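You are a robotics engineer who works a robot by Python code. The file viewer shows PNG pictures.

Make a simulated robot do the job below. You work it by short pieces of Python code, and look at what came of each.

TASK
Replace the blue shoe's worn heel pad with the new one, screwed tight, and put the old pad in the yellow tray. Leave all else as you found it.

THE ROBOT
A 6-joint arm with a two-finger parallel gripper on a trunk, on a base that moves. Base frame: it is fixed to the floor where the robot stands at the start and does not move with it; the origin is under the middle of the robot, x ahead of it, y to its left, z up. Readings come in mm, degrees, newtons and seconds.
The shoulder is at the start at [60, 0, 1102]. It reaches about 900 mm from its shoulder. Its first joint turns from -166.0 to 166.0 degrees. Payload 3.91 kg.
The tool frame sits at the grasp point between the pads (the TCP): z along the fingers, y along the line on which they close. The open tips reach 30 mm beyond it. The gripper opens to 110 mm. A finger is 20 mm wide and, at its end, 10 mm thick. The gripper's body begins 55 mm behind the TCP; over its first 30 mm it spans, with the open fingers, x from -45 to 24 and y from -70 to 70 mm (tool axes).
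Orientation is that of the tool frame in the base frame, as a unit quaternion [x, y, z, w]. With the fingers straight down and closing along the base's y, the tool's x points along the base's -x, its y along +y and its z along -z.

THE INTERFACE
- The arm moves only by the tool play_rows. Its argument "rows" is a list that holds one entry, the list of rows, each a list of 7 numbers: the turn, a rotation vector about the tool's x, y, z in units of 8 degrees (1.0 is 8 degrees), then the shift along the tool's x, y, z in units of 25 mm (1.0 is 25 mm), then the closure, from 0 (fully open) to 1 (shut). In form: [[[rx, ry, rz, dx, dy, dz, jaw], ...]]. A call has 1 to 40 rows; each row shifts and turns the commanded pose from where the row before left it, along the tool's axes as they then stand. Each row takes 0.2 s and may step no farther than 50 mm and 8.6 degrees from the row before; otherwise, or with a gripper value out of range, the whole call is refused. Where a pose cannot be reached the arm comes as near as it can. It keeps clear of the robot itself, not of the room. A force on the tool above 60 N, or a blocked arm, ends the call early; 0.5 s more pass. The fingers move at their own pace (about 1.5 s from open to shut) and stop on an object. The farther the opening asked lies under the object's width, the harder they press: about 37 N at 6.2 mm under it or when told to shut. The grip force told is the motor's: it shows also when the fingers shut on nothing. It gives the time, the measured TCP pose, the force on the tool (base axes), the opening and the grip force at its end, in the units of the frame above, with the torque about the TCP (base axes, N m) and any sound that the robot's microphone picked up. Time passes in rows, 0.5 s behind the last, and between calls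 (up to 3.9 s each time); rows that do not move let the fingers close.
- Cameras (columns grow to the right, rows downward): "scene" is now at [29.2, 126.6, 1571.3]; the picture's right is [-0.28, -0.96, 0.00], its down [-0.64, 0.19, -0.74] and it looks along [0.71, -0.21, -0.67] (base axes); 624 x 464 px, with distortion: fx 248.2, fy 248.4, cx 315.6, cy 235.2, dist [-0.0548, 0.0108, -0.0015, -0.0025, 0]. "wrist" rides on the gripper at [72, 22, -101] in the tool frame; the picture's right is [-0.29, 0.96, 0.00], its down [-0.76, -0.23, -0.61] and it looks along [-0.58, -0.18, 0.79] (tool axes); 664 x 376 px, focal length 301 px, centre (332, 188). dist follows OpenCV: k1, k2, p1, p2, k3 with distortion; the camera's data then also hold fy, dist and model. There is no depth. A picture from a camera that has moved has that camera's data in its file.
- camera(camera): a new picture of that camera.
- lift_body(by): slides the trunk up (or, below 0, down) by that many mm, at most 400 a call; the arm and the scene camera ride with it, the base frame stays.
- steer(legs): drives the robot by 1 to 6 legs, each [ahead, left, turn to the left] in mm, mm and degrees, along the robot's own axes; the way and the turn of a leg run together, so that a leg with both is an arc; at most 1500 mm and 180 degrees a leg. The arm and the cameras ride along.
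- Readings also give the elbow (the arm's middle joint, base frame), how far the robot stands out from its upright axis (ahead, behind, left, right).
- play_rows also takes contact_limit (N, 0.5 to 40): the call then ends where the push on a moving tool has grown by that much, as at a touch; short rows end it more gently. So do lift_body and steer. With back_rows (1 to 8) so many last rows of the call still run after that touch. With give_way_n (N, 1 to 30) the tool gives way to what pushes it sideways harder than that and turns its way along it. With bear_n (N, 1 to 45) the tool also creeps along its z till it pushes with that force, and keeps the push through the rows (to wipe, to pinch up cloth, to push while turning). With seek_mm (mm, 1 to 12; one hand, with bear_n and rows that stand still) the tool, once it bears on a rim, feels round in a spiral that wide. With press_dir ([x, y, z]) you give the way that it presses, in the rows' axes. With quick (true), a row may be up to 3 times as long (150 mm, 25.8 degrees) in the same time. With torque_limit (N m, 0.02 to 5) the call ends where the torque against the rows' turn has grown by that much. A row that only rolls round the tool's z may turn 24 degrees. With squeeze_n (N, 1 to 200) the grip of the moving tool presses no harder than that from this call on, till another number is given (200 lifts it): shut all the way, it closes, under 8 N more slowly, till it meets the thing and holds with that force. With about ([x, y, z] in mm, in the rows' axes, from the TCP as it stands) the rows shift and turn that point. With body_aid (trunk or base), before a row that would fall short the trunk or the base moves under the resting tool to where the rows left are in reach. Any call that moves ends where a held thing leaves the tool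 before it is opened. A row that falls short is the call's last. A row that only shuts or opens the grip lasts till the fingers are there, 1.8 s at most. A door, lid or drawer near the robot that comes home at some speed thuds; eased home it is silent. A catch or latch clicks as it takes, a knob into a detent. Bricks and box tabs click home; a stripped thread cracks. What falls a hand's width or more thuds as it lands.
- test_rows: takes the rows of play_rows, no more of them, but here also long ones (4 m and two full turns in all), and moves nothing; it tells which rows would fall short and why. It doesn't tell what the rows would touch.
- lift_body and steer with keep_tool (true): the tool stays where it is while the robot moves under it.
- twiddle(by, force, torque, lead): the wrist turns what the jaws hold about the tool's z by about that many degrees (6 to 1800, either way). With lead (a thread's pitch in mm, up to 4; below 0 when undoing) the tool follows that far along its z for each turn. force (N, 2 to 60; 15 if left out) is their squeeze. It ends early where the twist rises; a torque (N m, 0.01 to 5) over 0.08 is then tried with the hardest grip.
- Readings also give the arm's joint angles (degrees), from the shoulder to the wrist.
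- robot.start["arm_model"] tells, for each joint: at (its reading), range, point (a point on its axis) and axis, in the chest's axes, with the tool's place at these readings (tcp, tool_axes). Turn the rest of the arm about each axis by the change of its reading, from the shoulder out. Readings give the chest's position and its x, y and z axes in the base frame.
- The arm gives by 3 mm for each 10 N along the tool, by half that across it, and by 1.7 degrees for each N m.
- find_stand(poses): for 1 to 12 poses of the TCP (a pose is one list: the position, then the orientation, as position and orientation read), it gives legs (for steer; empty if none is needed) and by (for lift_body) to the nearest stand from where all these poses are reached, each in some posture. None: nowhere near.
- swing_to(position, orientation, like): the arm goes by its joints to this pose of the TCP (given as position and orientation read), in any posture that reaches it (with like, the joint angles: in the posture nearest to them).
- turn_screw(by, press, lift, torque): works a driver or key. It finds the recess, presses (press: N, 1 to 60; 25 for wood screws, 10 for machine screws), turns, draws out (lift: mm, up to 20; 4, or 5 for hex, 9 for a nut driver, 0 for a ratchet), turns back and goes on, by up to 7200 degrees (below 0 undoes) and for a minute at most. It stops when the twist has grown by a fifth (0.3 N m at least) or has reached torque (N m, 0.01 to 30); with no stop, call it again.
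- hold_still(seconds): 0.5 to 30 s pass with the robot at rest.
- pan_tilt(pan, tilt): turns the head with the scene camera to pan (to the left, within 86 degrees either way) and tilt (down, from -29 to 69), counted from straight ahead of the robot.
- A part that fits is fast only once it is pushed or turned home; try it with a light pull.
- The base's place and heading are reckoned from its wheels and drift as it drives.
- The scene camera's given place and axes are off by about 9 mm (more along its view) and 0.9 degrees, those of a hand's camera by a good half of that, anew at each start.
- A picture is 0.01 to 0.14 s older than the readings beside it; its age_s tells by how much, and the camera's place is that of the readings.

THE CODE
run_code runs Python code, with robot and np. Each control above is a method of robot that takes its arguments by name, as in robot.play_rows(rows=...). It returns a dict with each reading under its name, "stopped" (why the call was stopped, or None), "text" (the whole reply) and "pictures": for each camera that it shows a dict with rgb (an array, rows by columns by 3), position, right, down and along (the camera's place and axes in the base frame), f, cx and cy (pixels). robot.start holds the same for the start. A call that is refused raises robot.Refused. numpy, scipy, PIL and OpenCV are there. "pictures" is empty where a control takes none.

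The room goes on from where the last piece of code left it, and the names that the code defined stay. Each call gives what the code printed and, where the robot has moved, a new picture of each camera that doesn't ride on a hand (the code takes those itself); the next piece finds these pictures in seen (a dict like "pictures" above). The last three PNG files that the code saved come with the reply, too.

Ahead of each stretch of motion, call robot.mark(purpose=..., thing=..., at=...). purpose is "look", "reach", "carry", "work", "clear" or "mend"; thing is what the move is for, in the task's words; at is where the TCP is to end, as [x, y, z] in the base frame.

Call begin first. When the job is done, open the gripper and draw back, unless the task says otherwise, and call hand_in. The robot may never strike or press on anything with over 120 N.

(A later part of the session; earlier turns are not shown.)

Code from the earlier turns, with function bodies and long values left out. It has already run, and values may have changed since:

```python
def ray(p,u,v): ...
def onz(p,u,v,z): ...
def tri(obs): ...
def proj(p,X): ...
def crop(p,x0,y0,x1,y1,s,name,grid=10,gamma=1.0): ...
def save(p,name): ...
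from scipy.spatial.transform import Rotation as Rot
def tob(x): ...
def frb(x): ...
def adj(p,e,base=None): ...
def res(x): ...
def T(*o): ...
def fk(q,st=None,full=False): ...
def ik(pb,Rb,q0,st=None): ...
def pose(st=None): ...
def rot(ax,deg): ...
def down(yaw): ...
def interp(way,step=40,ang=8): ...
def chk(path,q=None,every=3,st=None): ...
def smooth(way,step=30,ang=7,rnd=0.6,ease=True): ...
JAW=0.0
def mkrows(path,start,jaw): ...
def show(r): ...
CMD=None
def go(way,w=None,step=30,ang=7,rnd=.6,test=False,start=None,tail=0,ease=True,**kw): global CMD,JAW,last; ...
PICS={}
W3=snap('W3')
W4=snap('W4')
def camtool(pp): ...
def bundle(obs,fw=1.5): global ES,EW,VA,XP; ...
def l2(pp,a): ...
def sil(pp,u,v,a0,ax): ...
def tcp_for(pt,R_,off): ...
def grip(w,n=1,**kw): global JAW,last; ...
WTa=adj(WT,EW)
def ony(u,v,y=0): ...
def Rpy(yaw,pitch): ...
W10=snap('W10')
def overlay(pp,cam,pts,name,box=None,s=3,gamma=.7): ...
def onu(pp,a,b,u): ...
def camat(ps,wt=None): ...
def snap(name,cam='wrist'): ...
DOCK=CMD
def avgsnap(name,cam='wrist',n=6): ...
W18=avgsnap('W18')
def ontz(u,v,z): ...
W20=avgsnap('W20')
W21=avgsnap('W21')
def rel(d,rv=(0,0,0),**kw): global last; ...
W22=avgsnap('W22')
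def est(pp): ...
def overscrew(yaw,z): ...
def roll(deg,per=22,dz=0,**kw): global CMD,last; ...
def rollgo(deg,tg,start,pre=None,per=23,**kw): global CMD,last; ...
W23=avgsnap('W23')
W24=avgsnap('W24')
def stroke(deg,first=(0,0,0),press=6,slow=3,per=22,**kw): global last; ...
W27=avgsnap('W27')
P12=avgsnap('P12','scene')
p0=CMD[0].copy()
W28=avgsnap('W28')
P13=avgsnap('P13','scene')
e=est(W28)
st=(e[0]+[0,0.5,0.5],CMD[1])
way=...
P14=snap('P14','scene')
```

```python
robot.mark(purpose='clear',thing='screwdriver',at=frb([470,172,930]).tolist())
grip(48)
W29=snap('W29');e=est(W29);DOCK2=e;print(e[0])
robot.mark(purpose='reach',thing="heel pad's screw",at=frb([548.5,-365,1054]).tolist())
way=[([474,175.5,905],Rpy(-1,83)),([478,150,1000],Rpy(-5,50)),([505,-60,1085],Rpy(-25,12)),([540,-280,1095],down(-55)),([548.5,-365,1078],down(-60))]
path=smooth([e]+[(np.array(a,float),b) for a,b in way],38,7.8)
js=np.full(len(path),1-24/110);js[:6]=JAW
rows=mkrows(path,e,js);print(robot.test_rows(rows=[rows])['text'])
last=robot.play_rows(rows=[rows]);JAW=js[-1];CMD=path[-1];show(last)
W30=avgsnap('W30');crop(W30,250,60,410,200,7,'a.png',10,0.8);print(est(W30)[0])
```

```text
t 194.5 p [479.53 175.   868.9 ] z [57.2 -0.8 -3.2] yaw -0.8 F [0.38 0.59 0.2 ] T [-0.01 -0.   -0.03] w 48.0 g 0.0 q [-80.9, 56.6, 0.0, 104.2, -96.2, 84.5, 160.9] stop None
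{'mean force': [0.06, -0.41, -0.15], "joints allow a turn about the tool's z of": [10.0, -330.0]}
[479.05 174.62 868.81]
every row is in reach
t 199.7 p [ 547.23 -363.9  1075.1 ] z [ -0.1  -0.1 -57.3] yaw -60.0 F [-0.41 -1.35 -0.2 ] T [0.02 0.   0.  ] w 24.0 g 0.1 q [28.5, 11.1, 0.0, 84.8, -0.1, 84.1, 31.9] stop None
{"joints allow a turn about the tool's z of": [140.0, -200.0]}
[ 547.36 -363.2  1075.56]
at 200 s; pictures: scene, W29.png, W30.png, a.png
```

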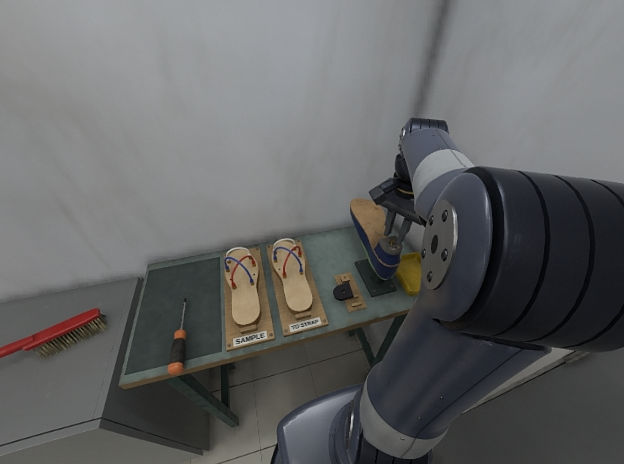

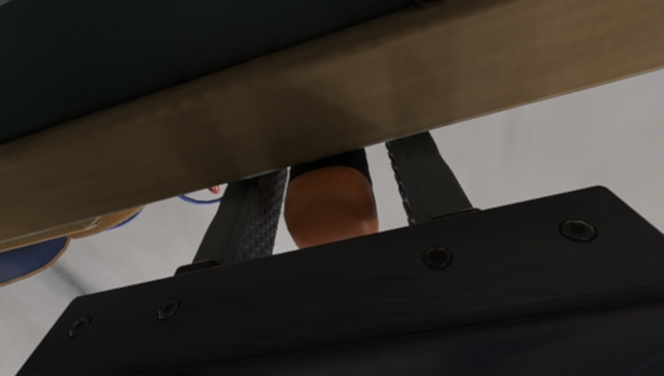

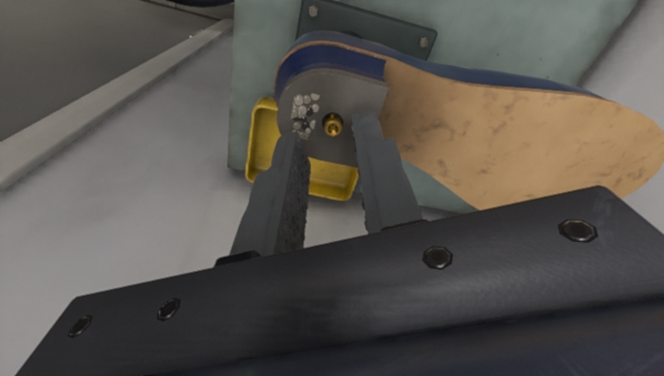

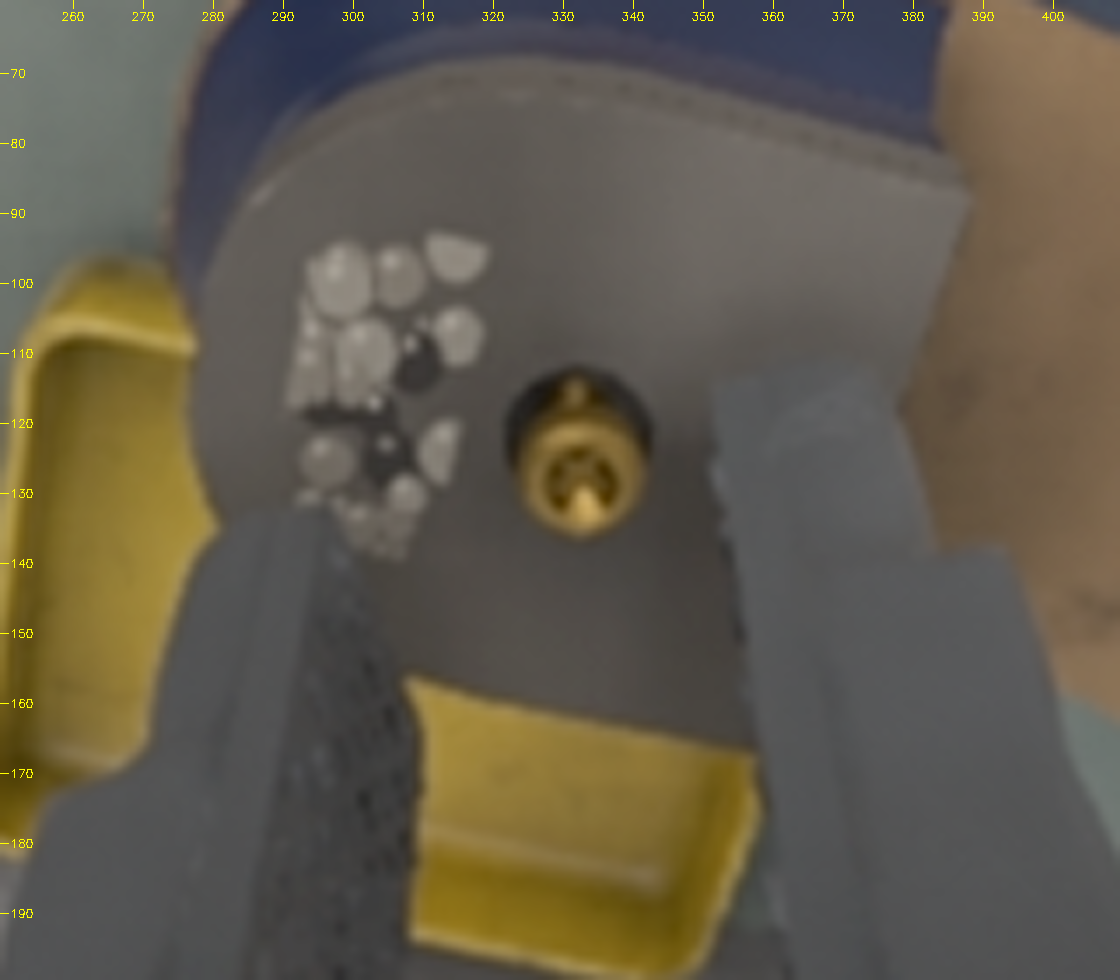

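```python
def cm(pp): return camat(est(pp))
W3['st']=PICS['W3']['st']
print(T((cm(W30),332.2,121.7),(cm(W3),284.1,201.5),(cm(W18),329.8,52.4),(cm(W20),330.3,57.6),(cm(W21),329.8,55.5),(cm(W22),328.3,55.2),(cm(W23),329,58.6)))
print('c1',T((cm(W30),388.3,87),(cm(W3),328.3,199.2),(cm(W23),297,33),(cm(W22),306.3,85)))
print('c2',T((cm(W21),296.3,33),(cm(W3),292,231),(cm(W23),355.3,26.3),(cm(W22),298.3,27)))
for z in (52,53,54):print(ontz(332.2,121.7,z),ontz(332.5,128.3,z-7.5))
print(ontz(322,121.7,53)-ontz(342.6,121.7,53),ontz(323.8,127,46)-ontz(341.3,127,46))
for a in [(10,12,30),(10,-12,30),(-10,-12,30)]:print(proj(WTa,a))
```

```text
(array([ 548.53, -365.04, 1022.47]), [1.26, 1.08, 1.19, 1.46, 0.71, 0.88, 0.44])
c1 (array([ 571.14, -340.83, 1022.38]), [1.25, 1.38, 0.2, 1.16])
c2 (array([ 570.53, -388.85, 1022.12]), [0.57, 0.6, 0.51, 0.51])
[-0.4   0.92 52.  ] [-0.51  0.99 44.5 ]
[-0.85  0.79 53.  ] [-0.98  0.86 45.5 ]
[-1.3   0.66 54.  ] [-1.46  0.72 46.5 ]
[  3.17 -10.39   0.  ] [ 2.6 -8.5  0. ]
[349.85 115.6 ]
[298.58 130.14]
[312.98 165.56]
at 200 s; pictures: none, as the robot has not moved
```

```python
def gorel(d,rv=(0,0,0),**kw):
    return go([(CMD[0]+CMD[1]@np.array(d,float),CMD[1]@Rot.from_rotvec(np.radians(rv)).as_matrix())],start=CMD,**kw)
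CMD=(est(W30)[0],CMD[1])
gorel([-0.9,0.5,21.3],w=18,step=5,contact_limit=4)
W31=avgsnap('W31');crop(W31,280,100,380,190,10,'a.png',10,0.7);print(est(W31)[0],proj(WTa,(0,0,31.9)),proj(WTa,(0,0,24.4)))
```

```text
t 201.3 p [ 547.38 -364.52 1054.8 ] z [ -0.2  -0.1 -57.3] yaw -60.0 F [ 0.1  -0.27 -0.2 ] T [-0.03  0.01  0.  ] w 18.1 g 0.0 q [28.6, 12.1, 0.0, 87.4, -0.1, 80.7, 31.8] stop None
{"joints allow a turn about the tool's z of": [140.0, -200.0]}
  err [-0.86 -0.78  0.54] [-0.09  0.24  0.03]
[ 547.85 -364.6  1054.62] [330.37 140.02] [330.4  148.04]
at 201 s; pictures: scene, W31.png, a.png
```

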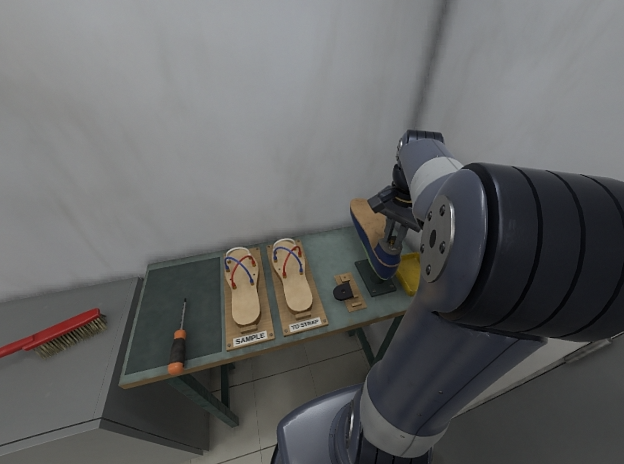

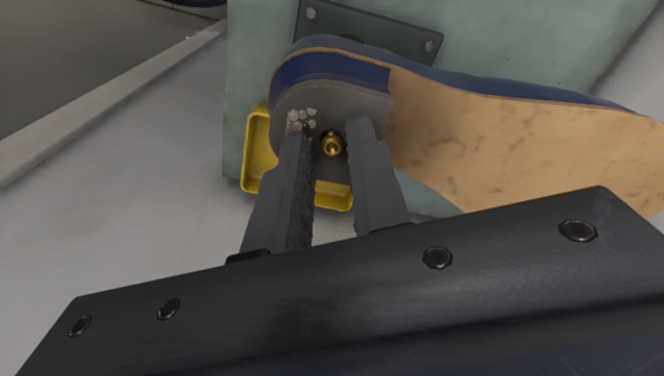

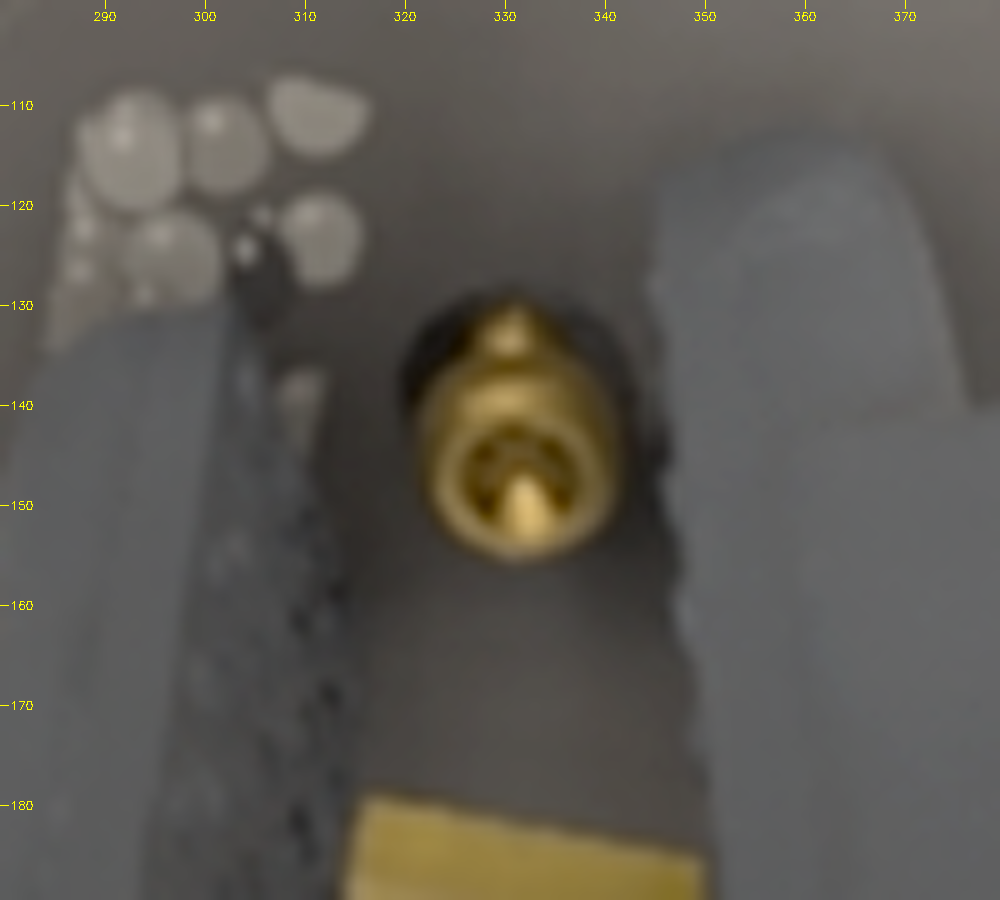

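```python
SCREWGRIP=est(W31)
robot.mark(purpose='work',thing="heel pad's screw: undo by hand",at=frb([548,-364.7,1058]).tolist())
last=robot.twiddle(by=-1080,force=15,lead=-1.6);print(last['text']);show(last)
W32=avgsnap('W32');crop(W32,280,100,380,190,10,'a.png',10,0.7);print(est(W32)[0])
```

```text
time: 208.0
position: [651.2, -101.4, 1060.8]
orientation: [0.953, -0.304, -0.003, 0.0]
ft_force: [-0.8, 0.2, 0.9]
wrist_torque: [0.0, -0.01, -0.01]
gripper_width: 8.5
gripper_force: 12.9
joint angles: [28.7, 12.1, 0.0, 86.2, 0.1, 81.9, -148.1]
elbow: [324.6, -79.3, 1345.1]
trunk travel left (down, up): [-422.0, 168.0]
robot x, y, heading: [225.9, -102.2, 25.2]
stands out: [449.0, 296.0, 296.0, 296.0]
chest position: [224.0, -104.3, 982.0]
chest axes: [[0.9039, 0.4277, -0.0003], [-0.4277, 0.9039, -0.0001], [0.0002, 0.0002, 1.0]]
head pan, tilt: [-16.5, 42.0]
fingers rolled: -180.0
strokes: 2
stopped: it has come off its thread and is still held
t 208.0 p [ 548.61 -365.2  1060.8 ] z [ -0.3   0.2 -57.3] yaw 119.8 F [-0.64  0.52  0.9 ] T [-0.   -0.01 -0.01] w 8.5 g 12.9 q [28.7, 12.1, 0.0, 86.2, 0.1, 81.9, -148.1] stop it has come off its thread and is still held
{'fingers rolled': -180.0, 'strokes': 2}
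[ 549.26 -364.86 1061.32]
at 208 s; pictures: scene, W32.png, a.png
```

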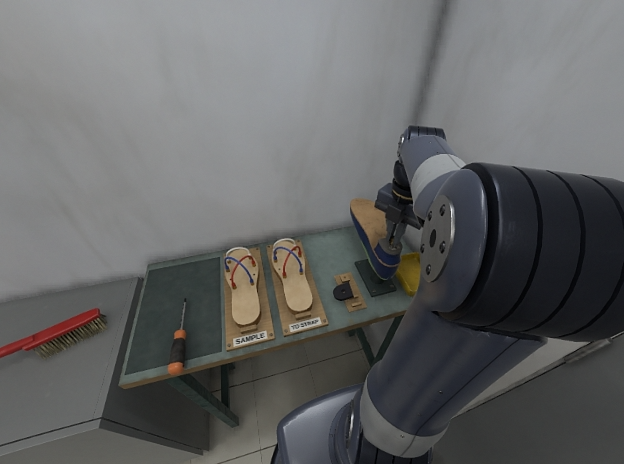

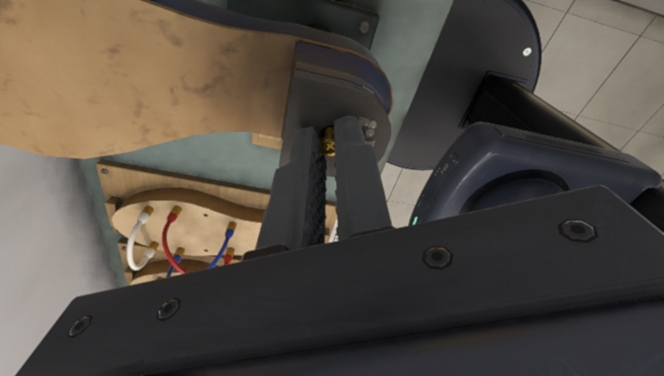

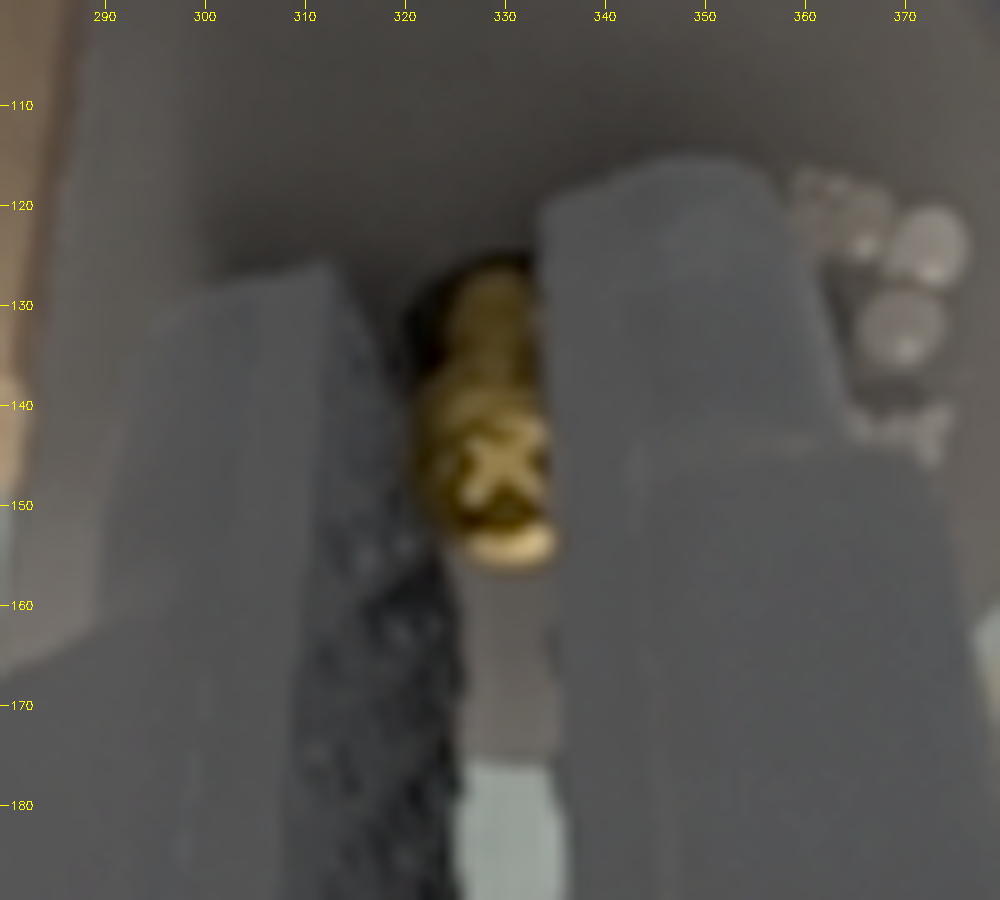

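```python
robot.mark(purpose='carry',thing="screw to the new pad's hole",at=frb([548,-248,908]).tolist())
CMD=(est(W32)[0],down(119.8))
gorel([0,0,-22],w=0,step=8,squeeze_n=15)
W33=avgsnap('W33');crop(W33,290,90,370,170,10,'a.png',10,0.7);print(est(W33)[0])
crop(W24,215,0,300,90,10,'b.png',5,0.5)
crop(W10,55,225,145,285,12,'c.png',5,0.5)
```

```text
t 209.0 p [ 550.55 -366.97 1082.5 ] z [ -0.2   0.2 -57.3] yaw 119.8 F [ 0.1  -0.27  0.3 ] T [ 0.03  0.01 -0.01] w 8.5 g 13.6 q [28.9, 11.4, 0.0, 83.2, 0.1, 85.6, -148.3] stop None
{"joints allow a turn about the tool's z of": [320.0, -20.0]}
  err [ 1.29 -2.11 -0.82] [0.15 0.17 0.02]
[ 549.8  -366.12 1082.97]
at 209 s; pictures: scene, a.png, b.png, c.png
```

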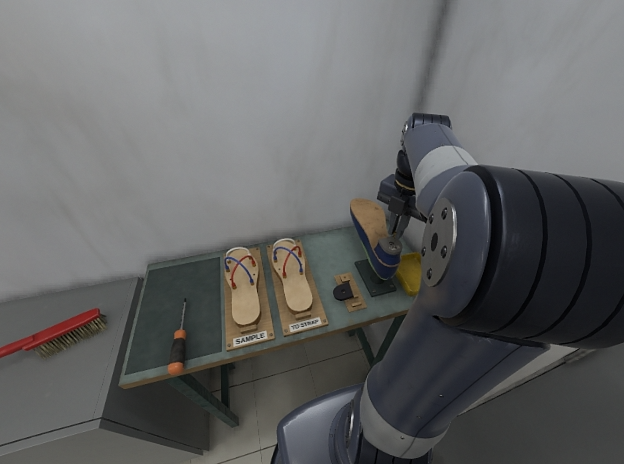

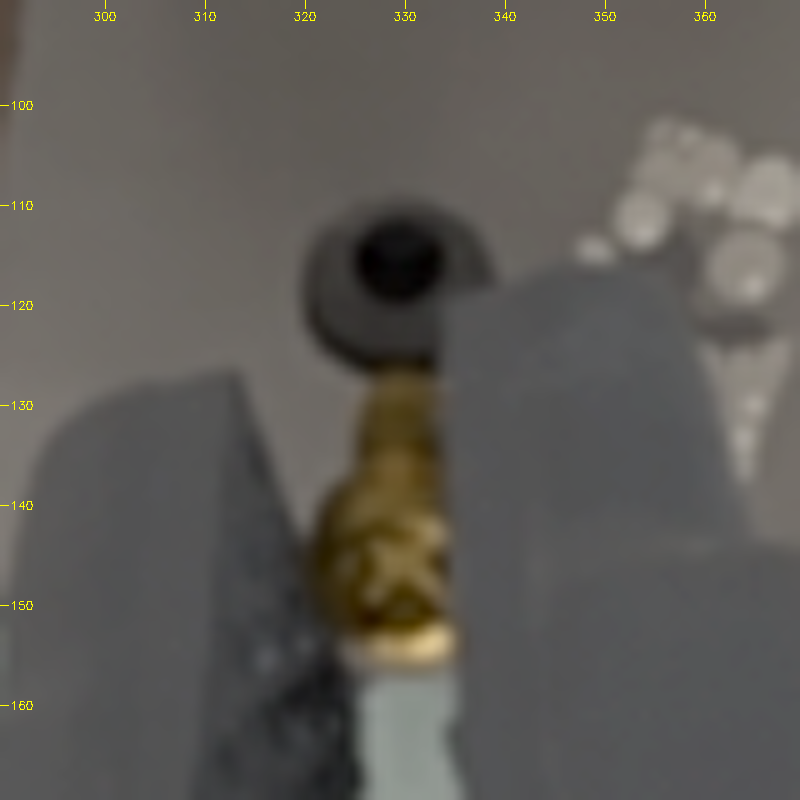

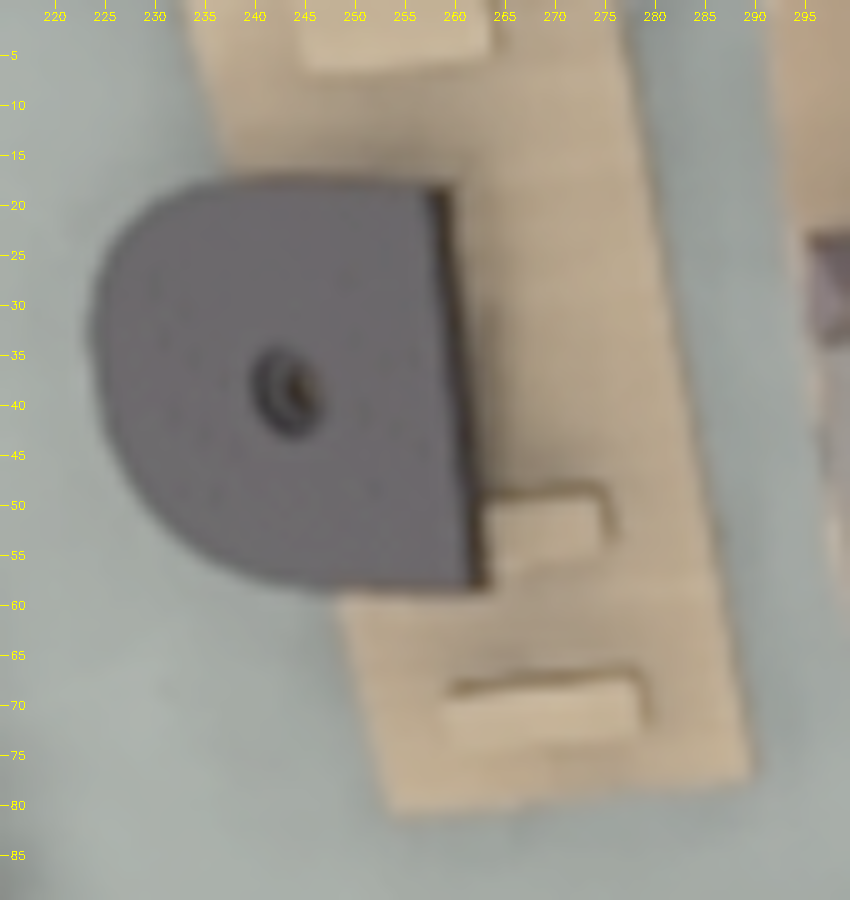

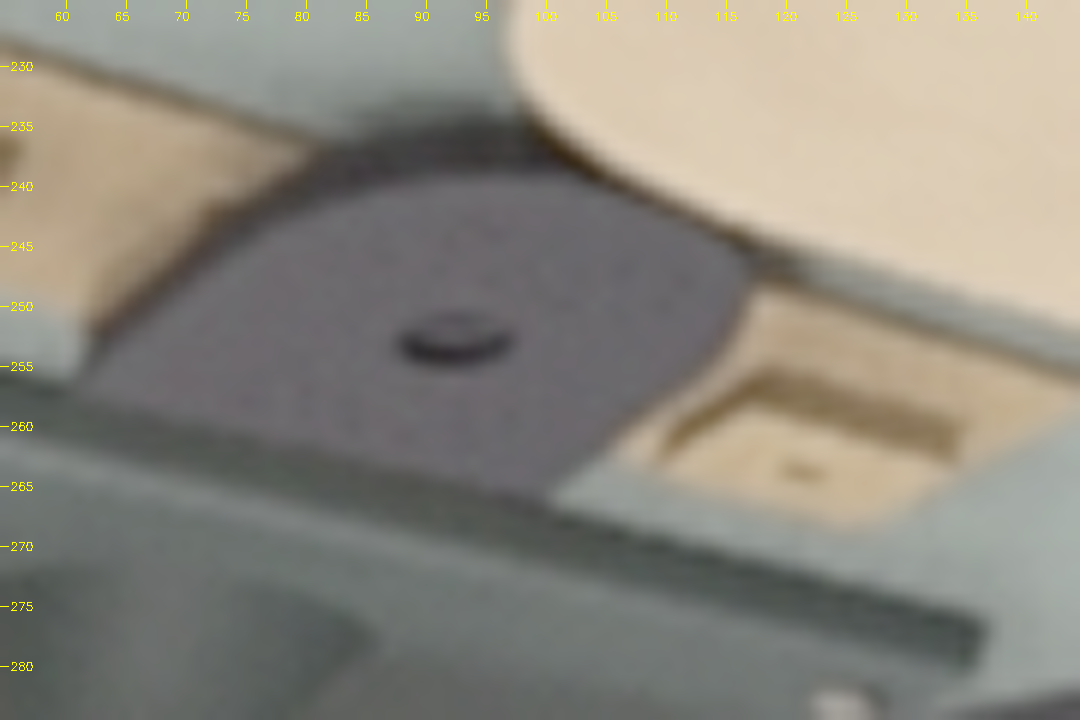

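```python
W4['st']=PICS['W4']['st']
nh=T((cm(W3),377.4,17),(cm(W4),7.8,152.3),(cm(W24),243.2,38.8),(cm(W10),92.6,252.8));print(nh)
print(T((cm(W3),342,16.5),(cm(W24),261,58.7)),T((cm(W3),375.8,55.5),(cm(W4),75.3,167.8),(cm(W24),256.8,18.8)))
NH=np.array([548.2,-254.2,867.])
Rn=Rpy(-96.6,12)
CMD=(est(W33)[0],CMD[1])
way=[([549,-320,1088],down(60)),([548,-270,1080],down(0)),([549,-238,1035],Rpy(-60,6)),(NH-Rn[:,2]*90,Rn),(NH-Rn[:,2]*56,Rn)]
go(way,start=CMD,test=True,ang=8.2)
go(way,start=CMD,ang=8.2)
W34=avgsnap('W34');crop(W34,260,50,410,190,7,'a.png',10,0.5);print(est(W34)[0])
```

```text
(array([ 547.09, -253.02,  867.53]), [0.54, 1.96, 2.0, 0.8])
(array([ 520.86, -271.3 ,  877.54]), [0.63, 0.63]) (array([ 567.87, -277.39,  870.58]), [0.94, 1.49, 2.12])
29 every row is in reach
t 215.2 p [ 546.34 -240.66  921.3 ] z [ -1.3 -11.5 -56.1] yaw -96.2 F [-0.3  -0.41 -0.6 ] T [ 0.02 -0.02 -0.02] w 8.5 g 13.1 q [2.4, 16.5, 0.0, 108.5, -14.0, 56.8, 102.2] stop None
{"joints allow a turn about the tool's z of": [70.0, -270.0]}
  err [-3.2   1.98 -0.48] [0.34 0.07 0.45]
[ 547.2  -240.31  921.54]
at 215 s; pictures: scene, W34.png, a.png
```

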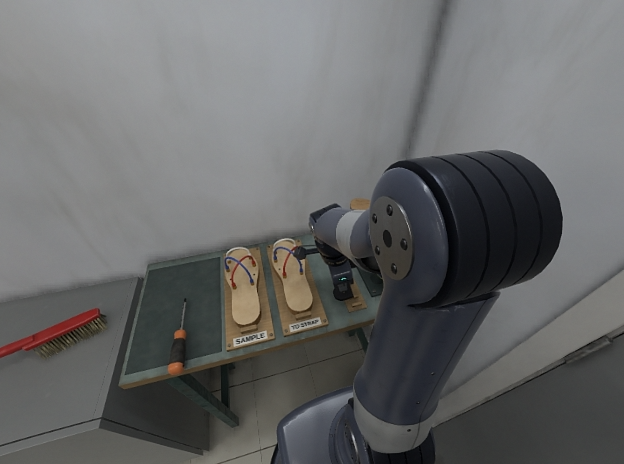

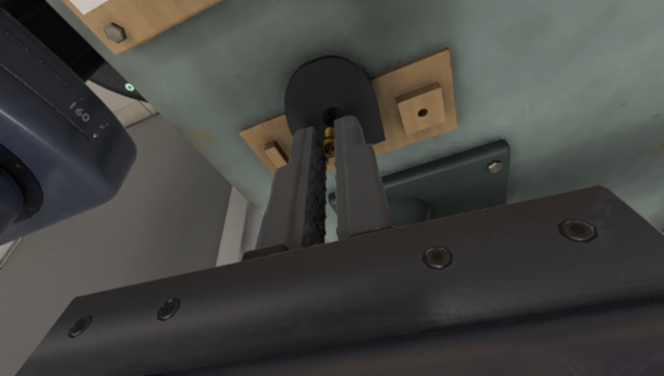

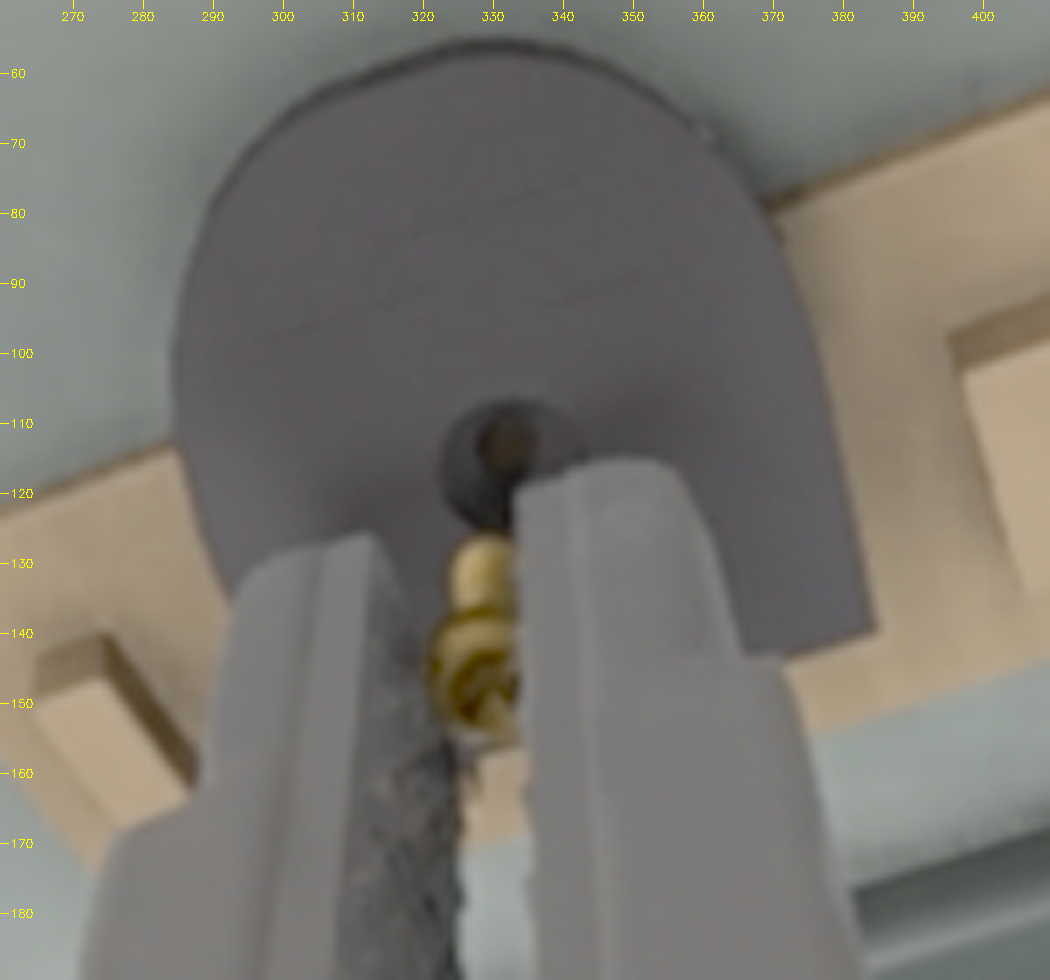

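```python
print(T((cm(W3),377.4,17),(cm(W4),7.8,152.3),(cm(W24),243.2,38.8),(cm(W34),332.8,116.3)))
print('c2',T((cm(W3),375.8,55.5),(cm(W4),75.3,167.8),(cm(W34),385,139.7)))
print('hole blk',T((cm(W3),393.5,66.7),(cm(W4),108.7,142.5),(cm(W34),422.5,112.5)))
for z in (55,56,57):print(ontz(332.8,116.3,z),ontz(332.2,113.3,z+4),ontz(385,139.7,z))
for z in (40,42,44):print('tip',ontz(329.2,130.5,z))
print('head',ontz(329.9,147.3,25))
# outline of the old pad (level) against the new one (in the tool plane)
old=[(388.3,87),(370,82.5),(350,77.5),(330,73.5),(315,74),(300,78.5),(287,88),(279,102),(276.5,116),(280,133)]
print(np.array([tob(onz(cm(W30),*a,1022.4))-tob(onz(cm(W30),332.2,121.7,1022.4)) for a in old])[:,:2].T)
new=[(385,139.7),(381,120),(376.5,98),(370,82),(358,67),(345,59.5),(330,58),(313,61.5),(298,69.5),(289,82),(284,100),(286,118),(292,136)]
print(np.array([ontz(*a,56)-ontz(332.8,116.3,56) for a in new])[:,:2].T*[[-1],[1]])
crop(W34,310,100,350,160,16,'a.png',5,0.45)
```

```text
(array([ 546.85, -252.75,  865.78]), [1.0, 1.43, 2.18, 0.96])
c2 (array([ 568.66, -278.2 ,  868.76]), [0.42, 0.6, 0.87])
hole blk (array([ 593.05, -276.74,  858.97]), [0.32, 0.57, 0.81])
[ 1.1   1.72 55.  ] [ 1.12  1.43 59.  ] [-20.69  25.53  55.  ]
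[ 0.67  1.6  56.  ] [ 0.7   1.31 60.  ] [-21.26  25.57  56.  ]
[ 0.24  1.48 57.  ] [ 0.28  1.19 61.  ] [-21.84  25.61  57.  ]
tip [ 0.98 -0.29 40.  ]
tip [ 0.02 -0.58 42.  ]
tip [-0.94 -0.88 44.  ]
head [ 0.1 -0.2 25. ]
[[ 22.59  13.17   3.06  -6.74 -13.66 -20.28 -25.73 -28.66 -28.99 -25.96]
 [ 24.16  24.21  24.29  23.92  22.06  18.33  12.32   4.33  -3.49 -12.84]]
[[ 21.93   9.58  -3.03 -11.97 -20.66 -25.79 -28.5  -29.34 -27.96 -23.64
  -15.85  -6.36   4.55]
 [ 23.96  24.13  24.27  22.84  18.86  13.78   7.18  -1.01  -9.14 -15.52
  -21.39 -24.14 -25.  ]]
at 215 s; pictures: a.png
```

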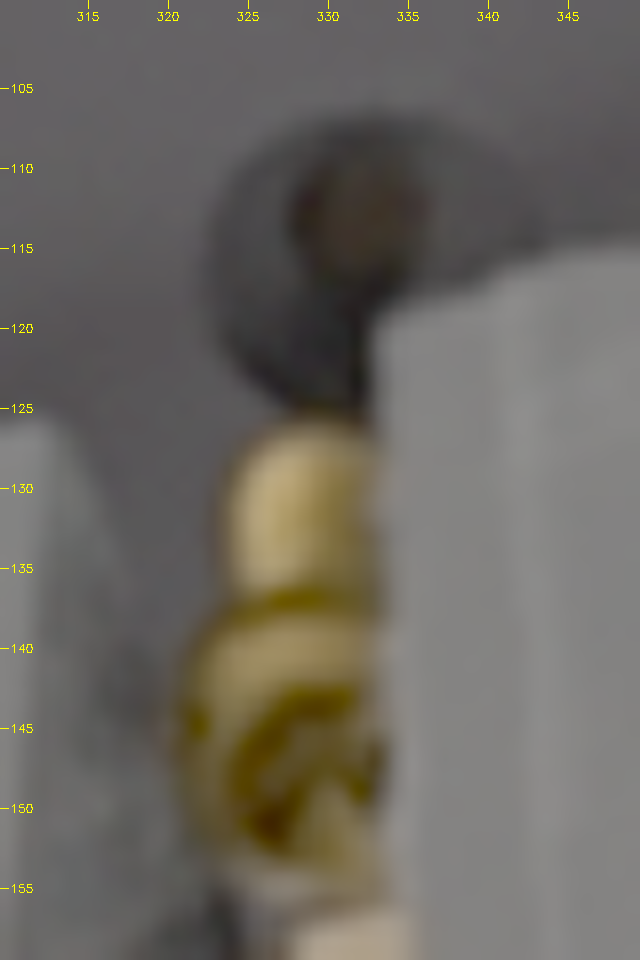

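```python
CMD=(est(W34)[0],CMD[1])
gorel([0.4,1.8,15],step=5,contact_limit=3)
W35=avgsnap('W35');crop(W35,310,100,350,160,16,'a.png',5,0.45);print(est(W35)[0])
crop(W35,260,50,410,190,7,'b.png',10,0.5)
```

```text
t 216.5 p [ 548.48 -243.41  907.6 ] z [ -1.3 -11.5 -56.1] yaw -96.2 F [0.13 1.48 0.1 ] T [ 0.02 -0.03  0.  ] w 8.5 g 13.0 q [2.9, 18.3, 0.0, 109.2, -14.4, 54.2, 102.5] stop None
{"joints allow a turn about the tool's z of": [70.0, -270.0]}
  err [-0.19 -0.18  0.81] [0.34 0.07 0.45]
[ 548.56 -243.45  908.16]
at 217 s; pictures: scene, W35.png, a.png, b.png
```

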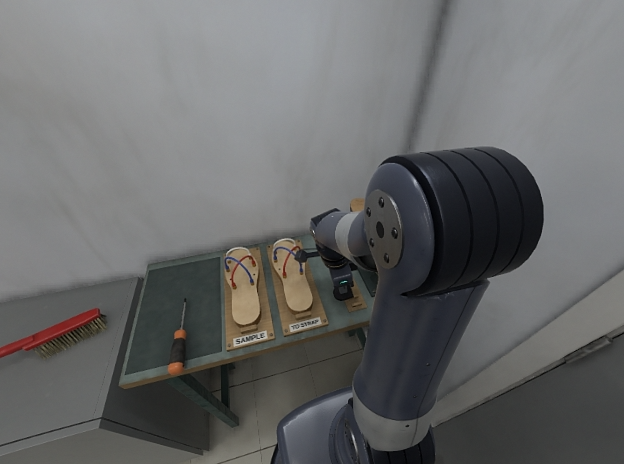

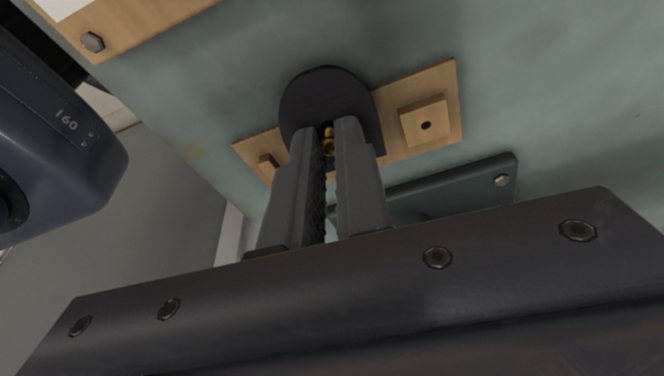

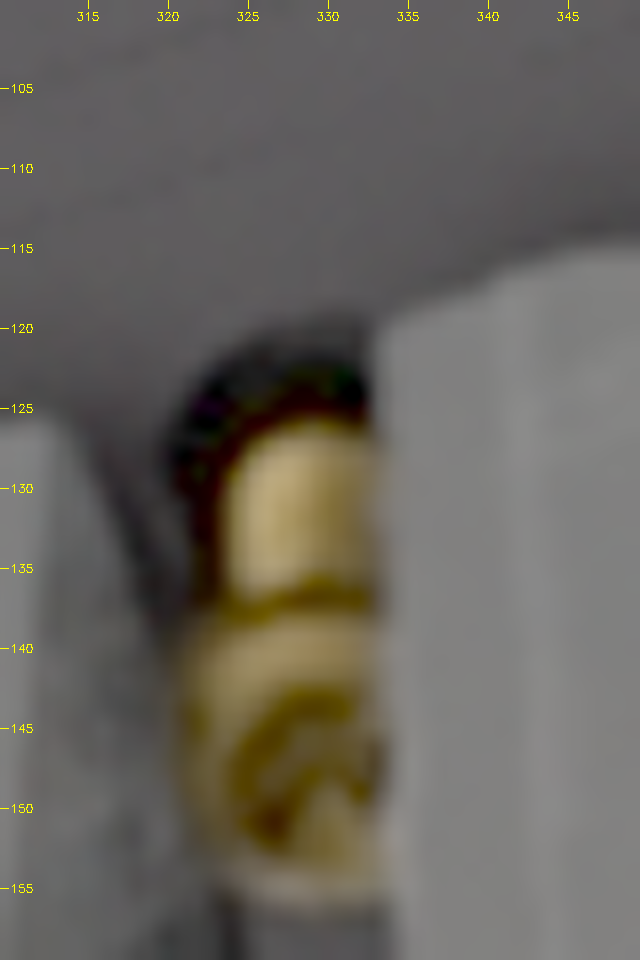

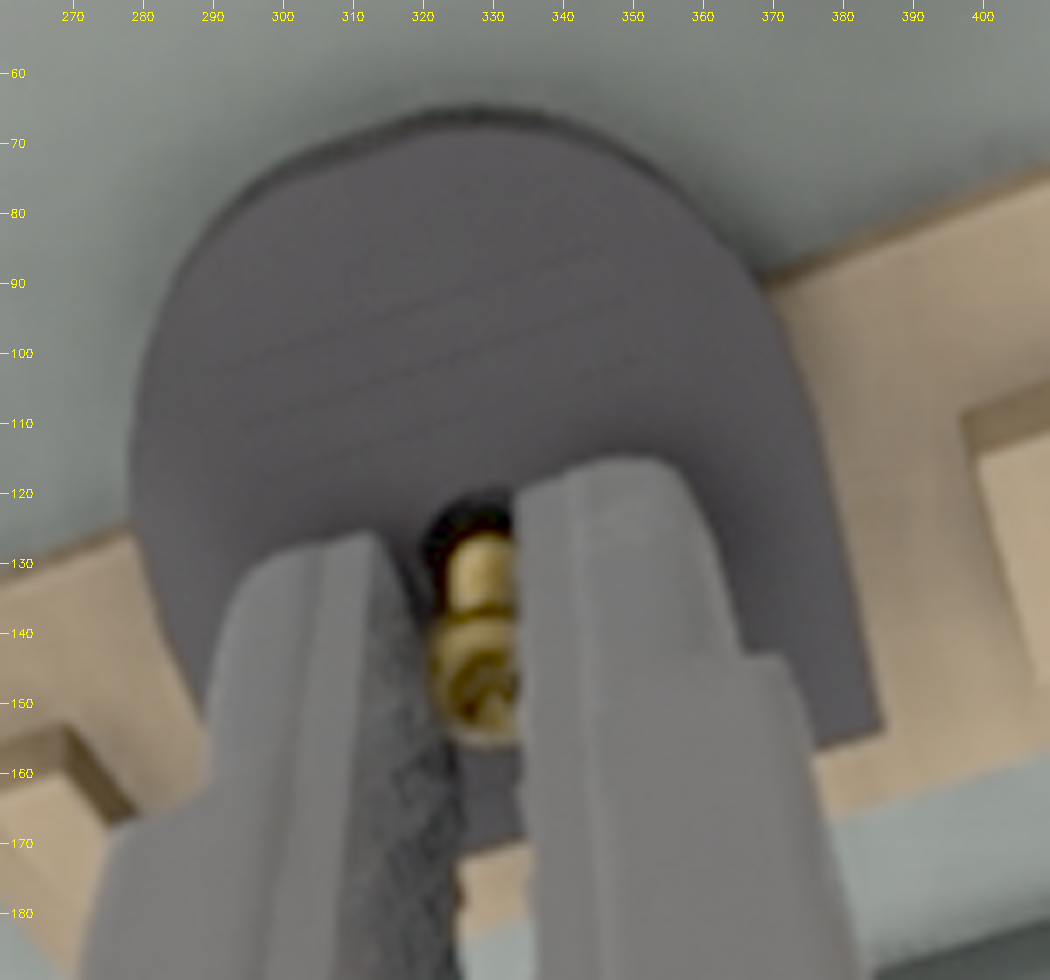

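```python
h=ontz(386,154,42.5)-(ontz(385,139.7,56.7)-ontz(332.2,113.3,60.7));print(h,ontz(330.7,129.4,42.5))
dd=(h[:2]+ontz(330.7,129.4,42.5)[:2])/2-[0,-0.55];print(dd)
p0,R0=CMD
go([(p0+R0@[*dd,2],R0),(p0+R0@[*dd,11],R0)],start=CMD,step=1.5,rnd=0,contact_limit=2.5)
W36=avgsnap('W36');print(R0.T@(est(W36)[0]-est(W35)[0]))
crop(W36,260,50,410,190,7,'b.png',10,0.5)
```

```text
[ 0.08 -0.4  46.5 ] [ 0.13  0.23 42.5 ]
[0.1  0.47]
t 218.9 p [ 548.75 -246.18  899.5 ] z [ -1.3 -11.5 -56.1] yaw -96.2 F [0.82 0.83 0.9 ] T [ 0.    0.01 -0.02] w 8.5 g 12.9 q [3.3, 19.6, 0.0, 109.7, -14.8, 52.4, 102.7] stop stopped in row 9: the force on the tool changed by as much as was asked; the commanded pose now lies on the row's line, as far along as the tool got
{"joints allow a turn about the tool's z of": [70.0, -270.0], 'stopped in row 9': "the force on the tool changed by as much as was asked; the commanded pose now lies on the row's line, as far along as the tool got"}
  err [-0.14 -0.72  3.49] [0.34 0.07 0.45]
[-0.23  0.9   9.83]
at 219 s; pictures: scene, W36.png, b.png
```

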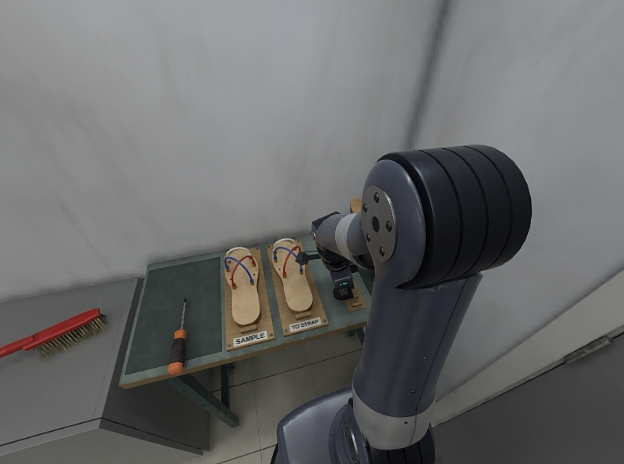

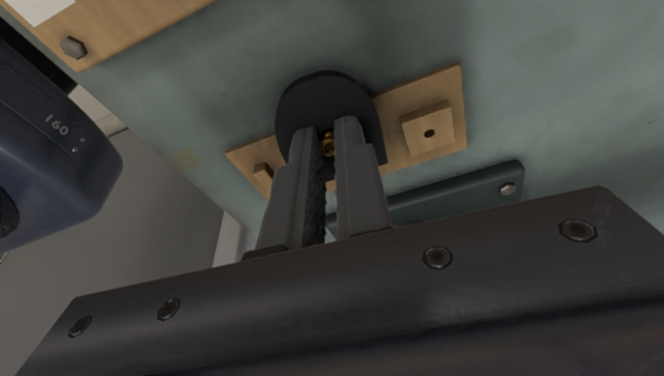

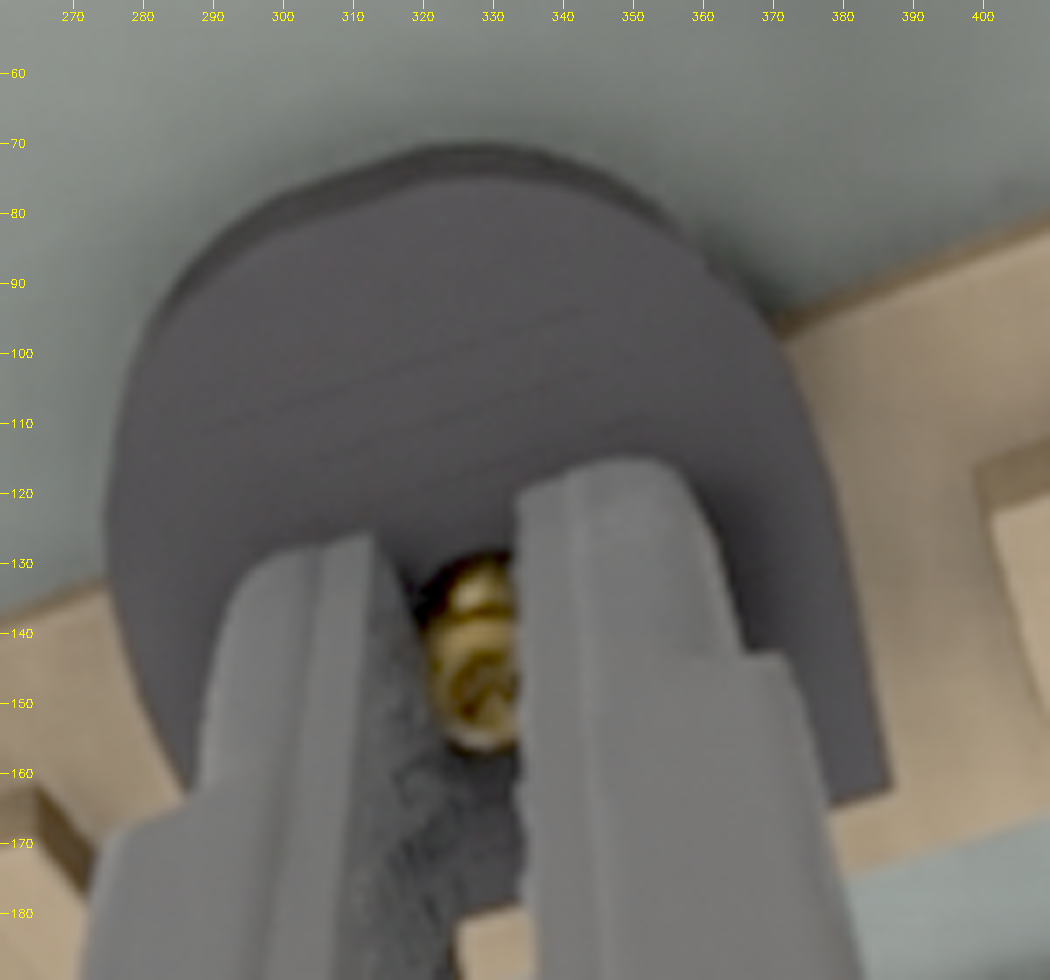

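```python
for z in (33,34,35):print(ontz(387.3,162.6,z),ontz(328,75,z))
print(ontz(386,154,42.5),ontz(328,68,42.5))
robot.mark(purpose='clear',thing='screw',at=frb([549,-238,935]).tolist())
grip(20)
W37=avgsnap('W37');crop(W37,260,50,410,190,7,'b.png',10,0.5)
```

```text
[-21.06  23.38  33.  ] [28.59  7.72 33.  ]
[-21.74  23.41  34.  ] [28.3   7.62 34.  ]
[-22.42  23.43  35.  ] [28.01  7.53 35.  ]
[-22.    23.97  42.5 ] [28.71  7.71 42.5 ]
t 219.4 p [ 548.17 -246.46  899.8 ] z [ -1.3 -11.6 -56.1] yaw -96.1 F [1.69 0.32 2.2 ] T [-0.    0.01  0.  ] w 20.0 g 0.1 q [3.3, 19.5, 0.0, 109.8, -14.8, 52.4, 102.6] stop None
{'mean force': [0.74, 0.7, 1.47], "joints allow a turn about the tool's z of": [70.0, -270.0]}
at 219 s; pictures: scene, W37.png, b.png
```

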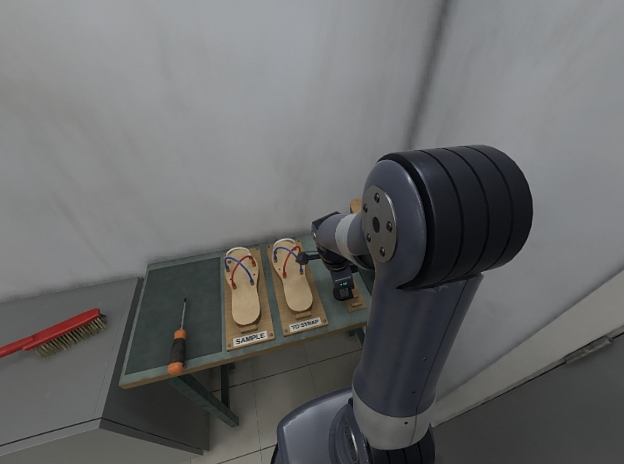

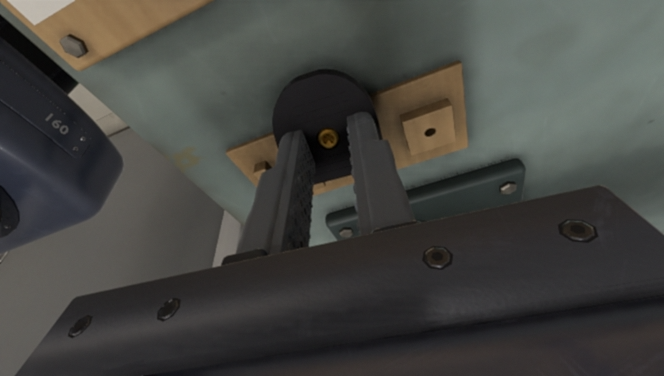

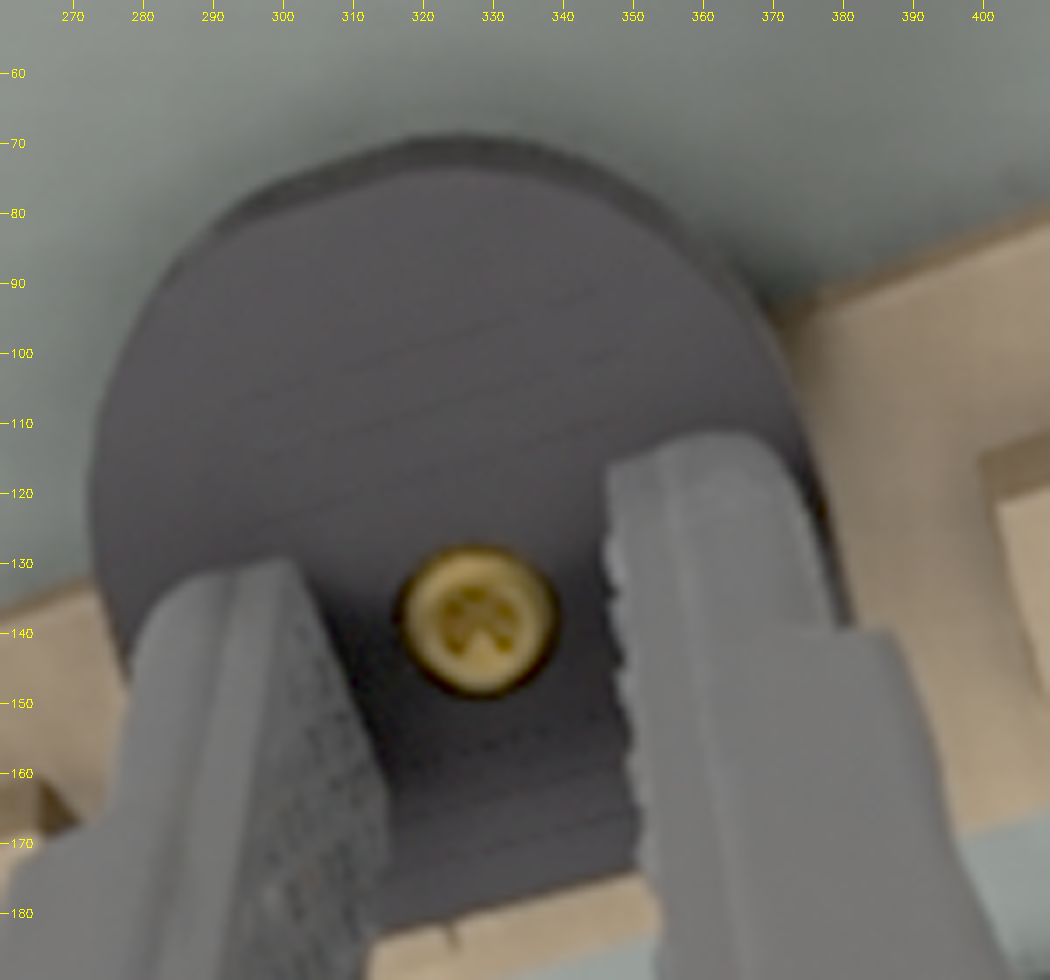

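```python
robot.mark(purpose='reach',thing='worn heel pad',at=frb([552,-365,1046]).tolist())
st=(est(W37)[0]+[0,0,-.5],Rn)
Ro=down(-0.5)
way=[(st[0]-Rn[:,2]*40,Rn),([549,-235,1030],Rpy(-70,7)),([550,-290,1085],down(-25)),([552,-365,1082],Ro),([552,-365,1066],Ro)]
def goj(way,start,w,hold,step=30,ang=7.8,rnd=.6,**kw):
    global last,JAW,CMD
    path=smooth([start]+[(np.array(a,float),b) for a,b in way],step,ang,rnd)
    js=np.full(len(path),1-w/110);js[:hold]=JAW
    rows=mkrows(path,start,js);t=robot.test_rows(rows=[rows])['text'];print(len(rows),t)
    assert 'every row' in t
    last=robot.play_rows(rows=[rows],**kw);JAW=js[-1];CMD=path[-1];show(last)
goj(way,st,60,2,squeeze_n=200)
W38=avgsnap('W38');crop(W38,230,50,430,200,6,'b.png',10,0.7);print(est(W38)[0])
```

```text
16 every row is in reach
t 223.1 p [ 554.16 -366.55 1068.4 ] z [ -0.3   0.5 -57.3] yaw -0.2 F [ 0.31  0.19 -0.6 ] T [ 0.02 -0.01  0.01] w 60.5 g 0.1 q [28.6, 12.8, 0.0, 84.3, 0.3, 83.5, -27.9] stop None
{"joints allow a turn about the tool's z of": [200.0, -140.0]}
[ 554.33 -366.09 1067.67]
at 223 s; pictures: scene, W38.png, b.png
```

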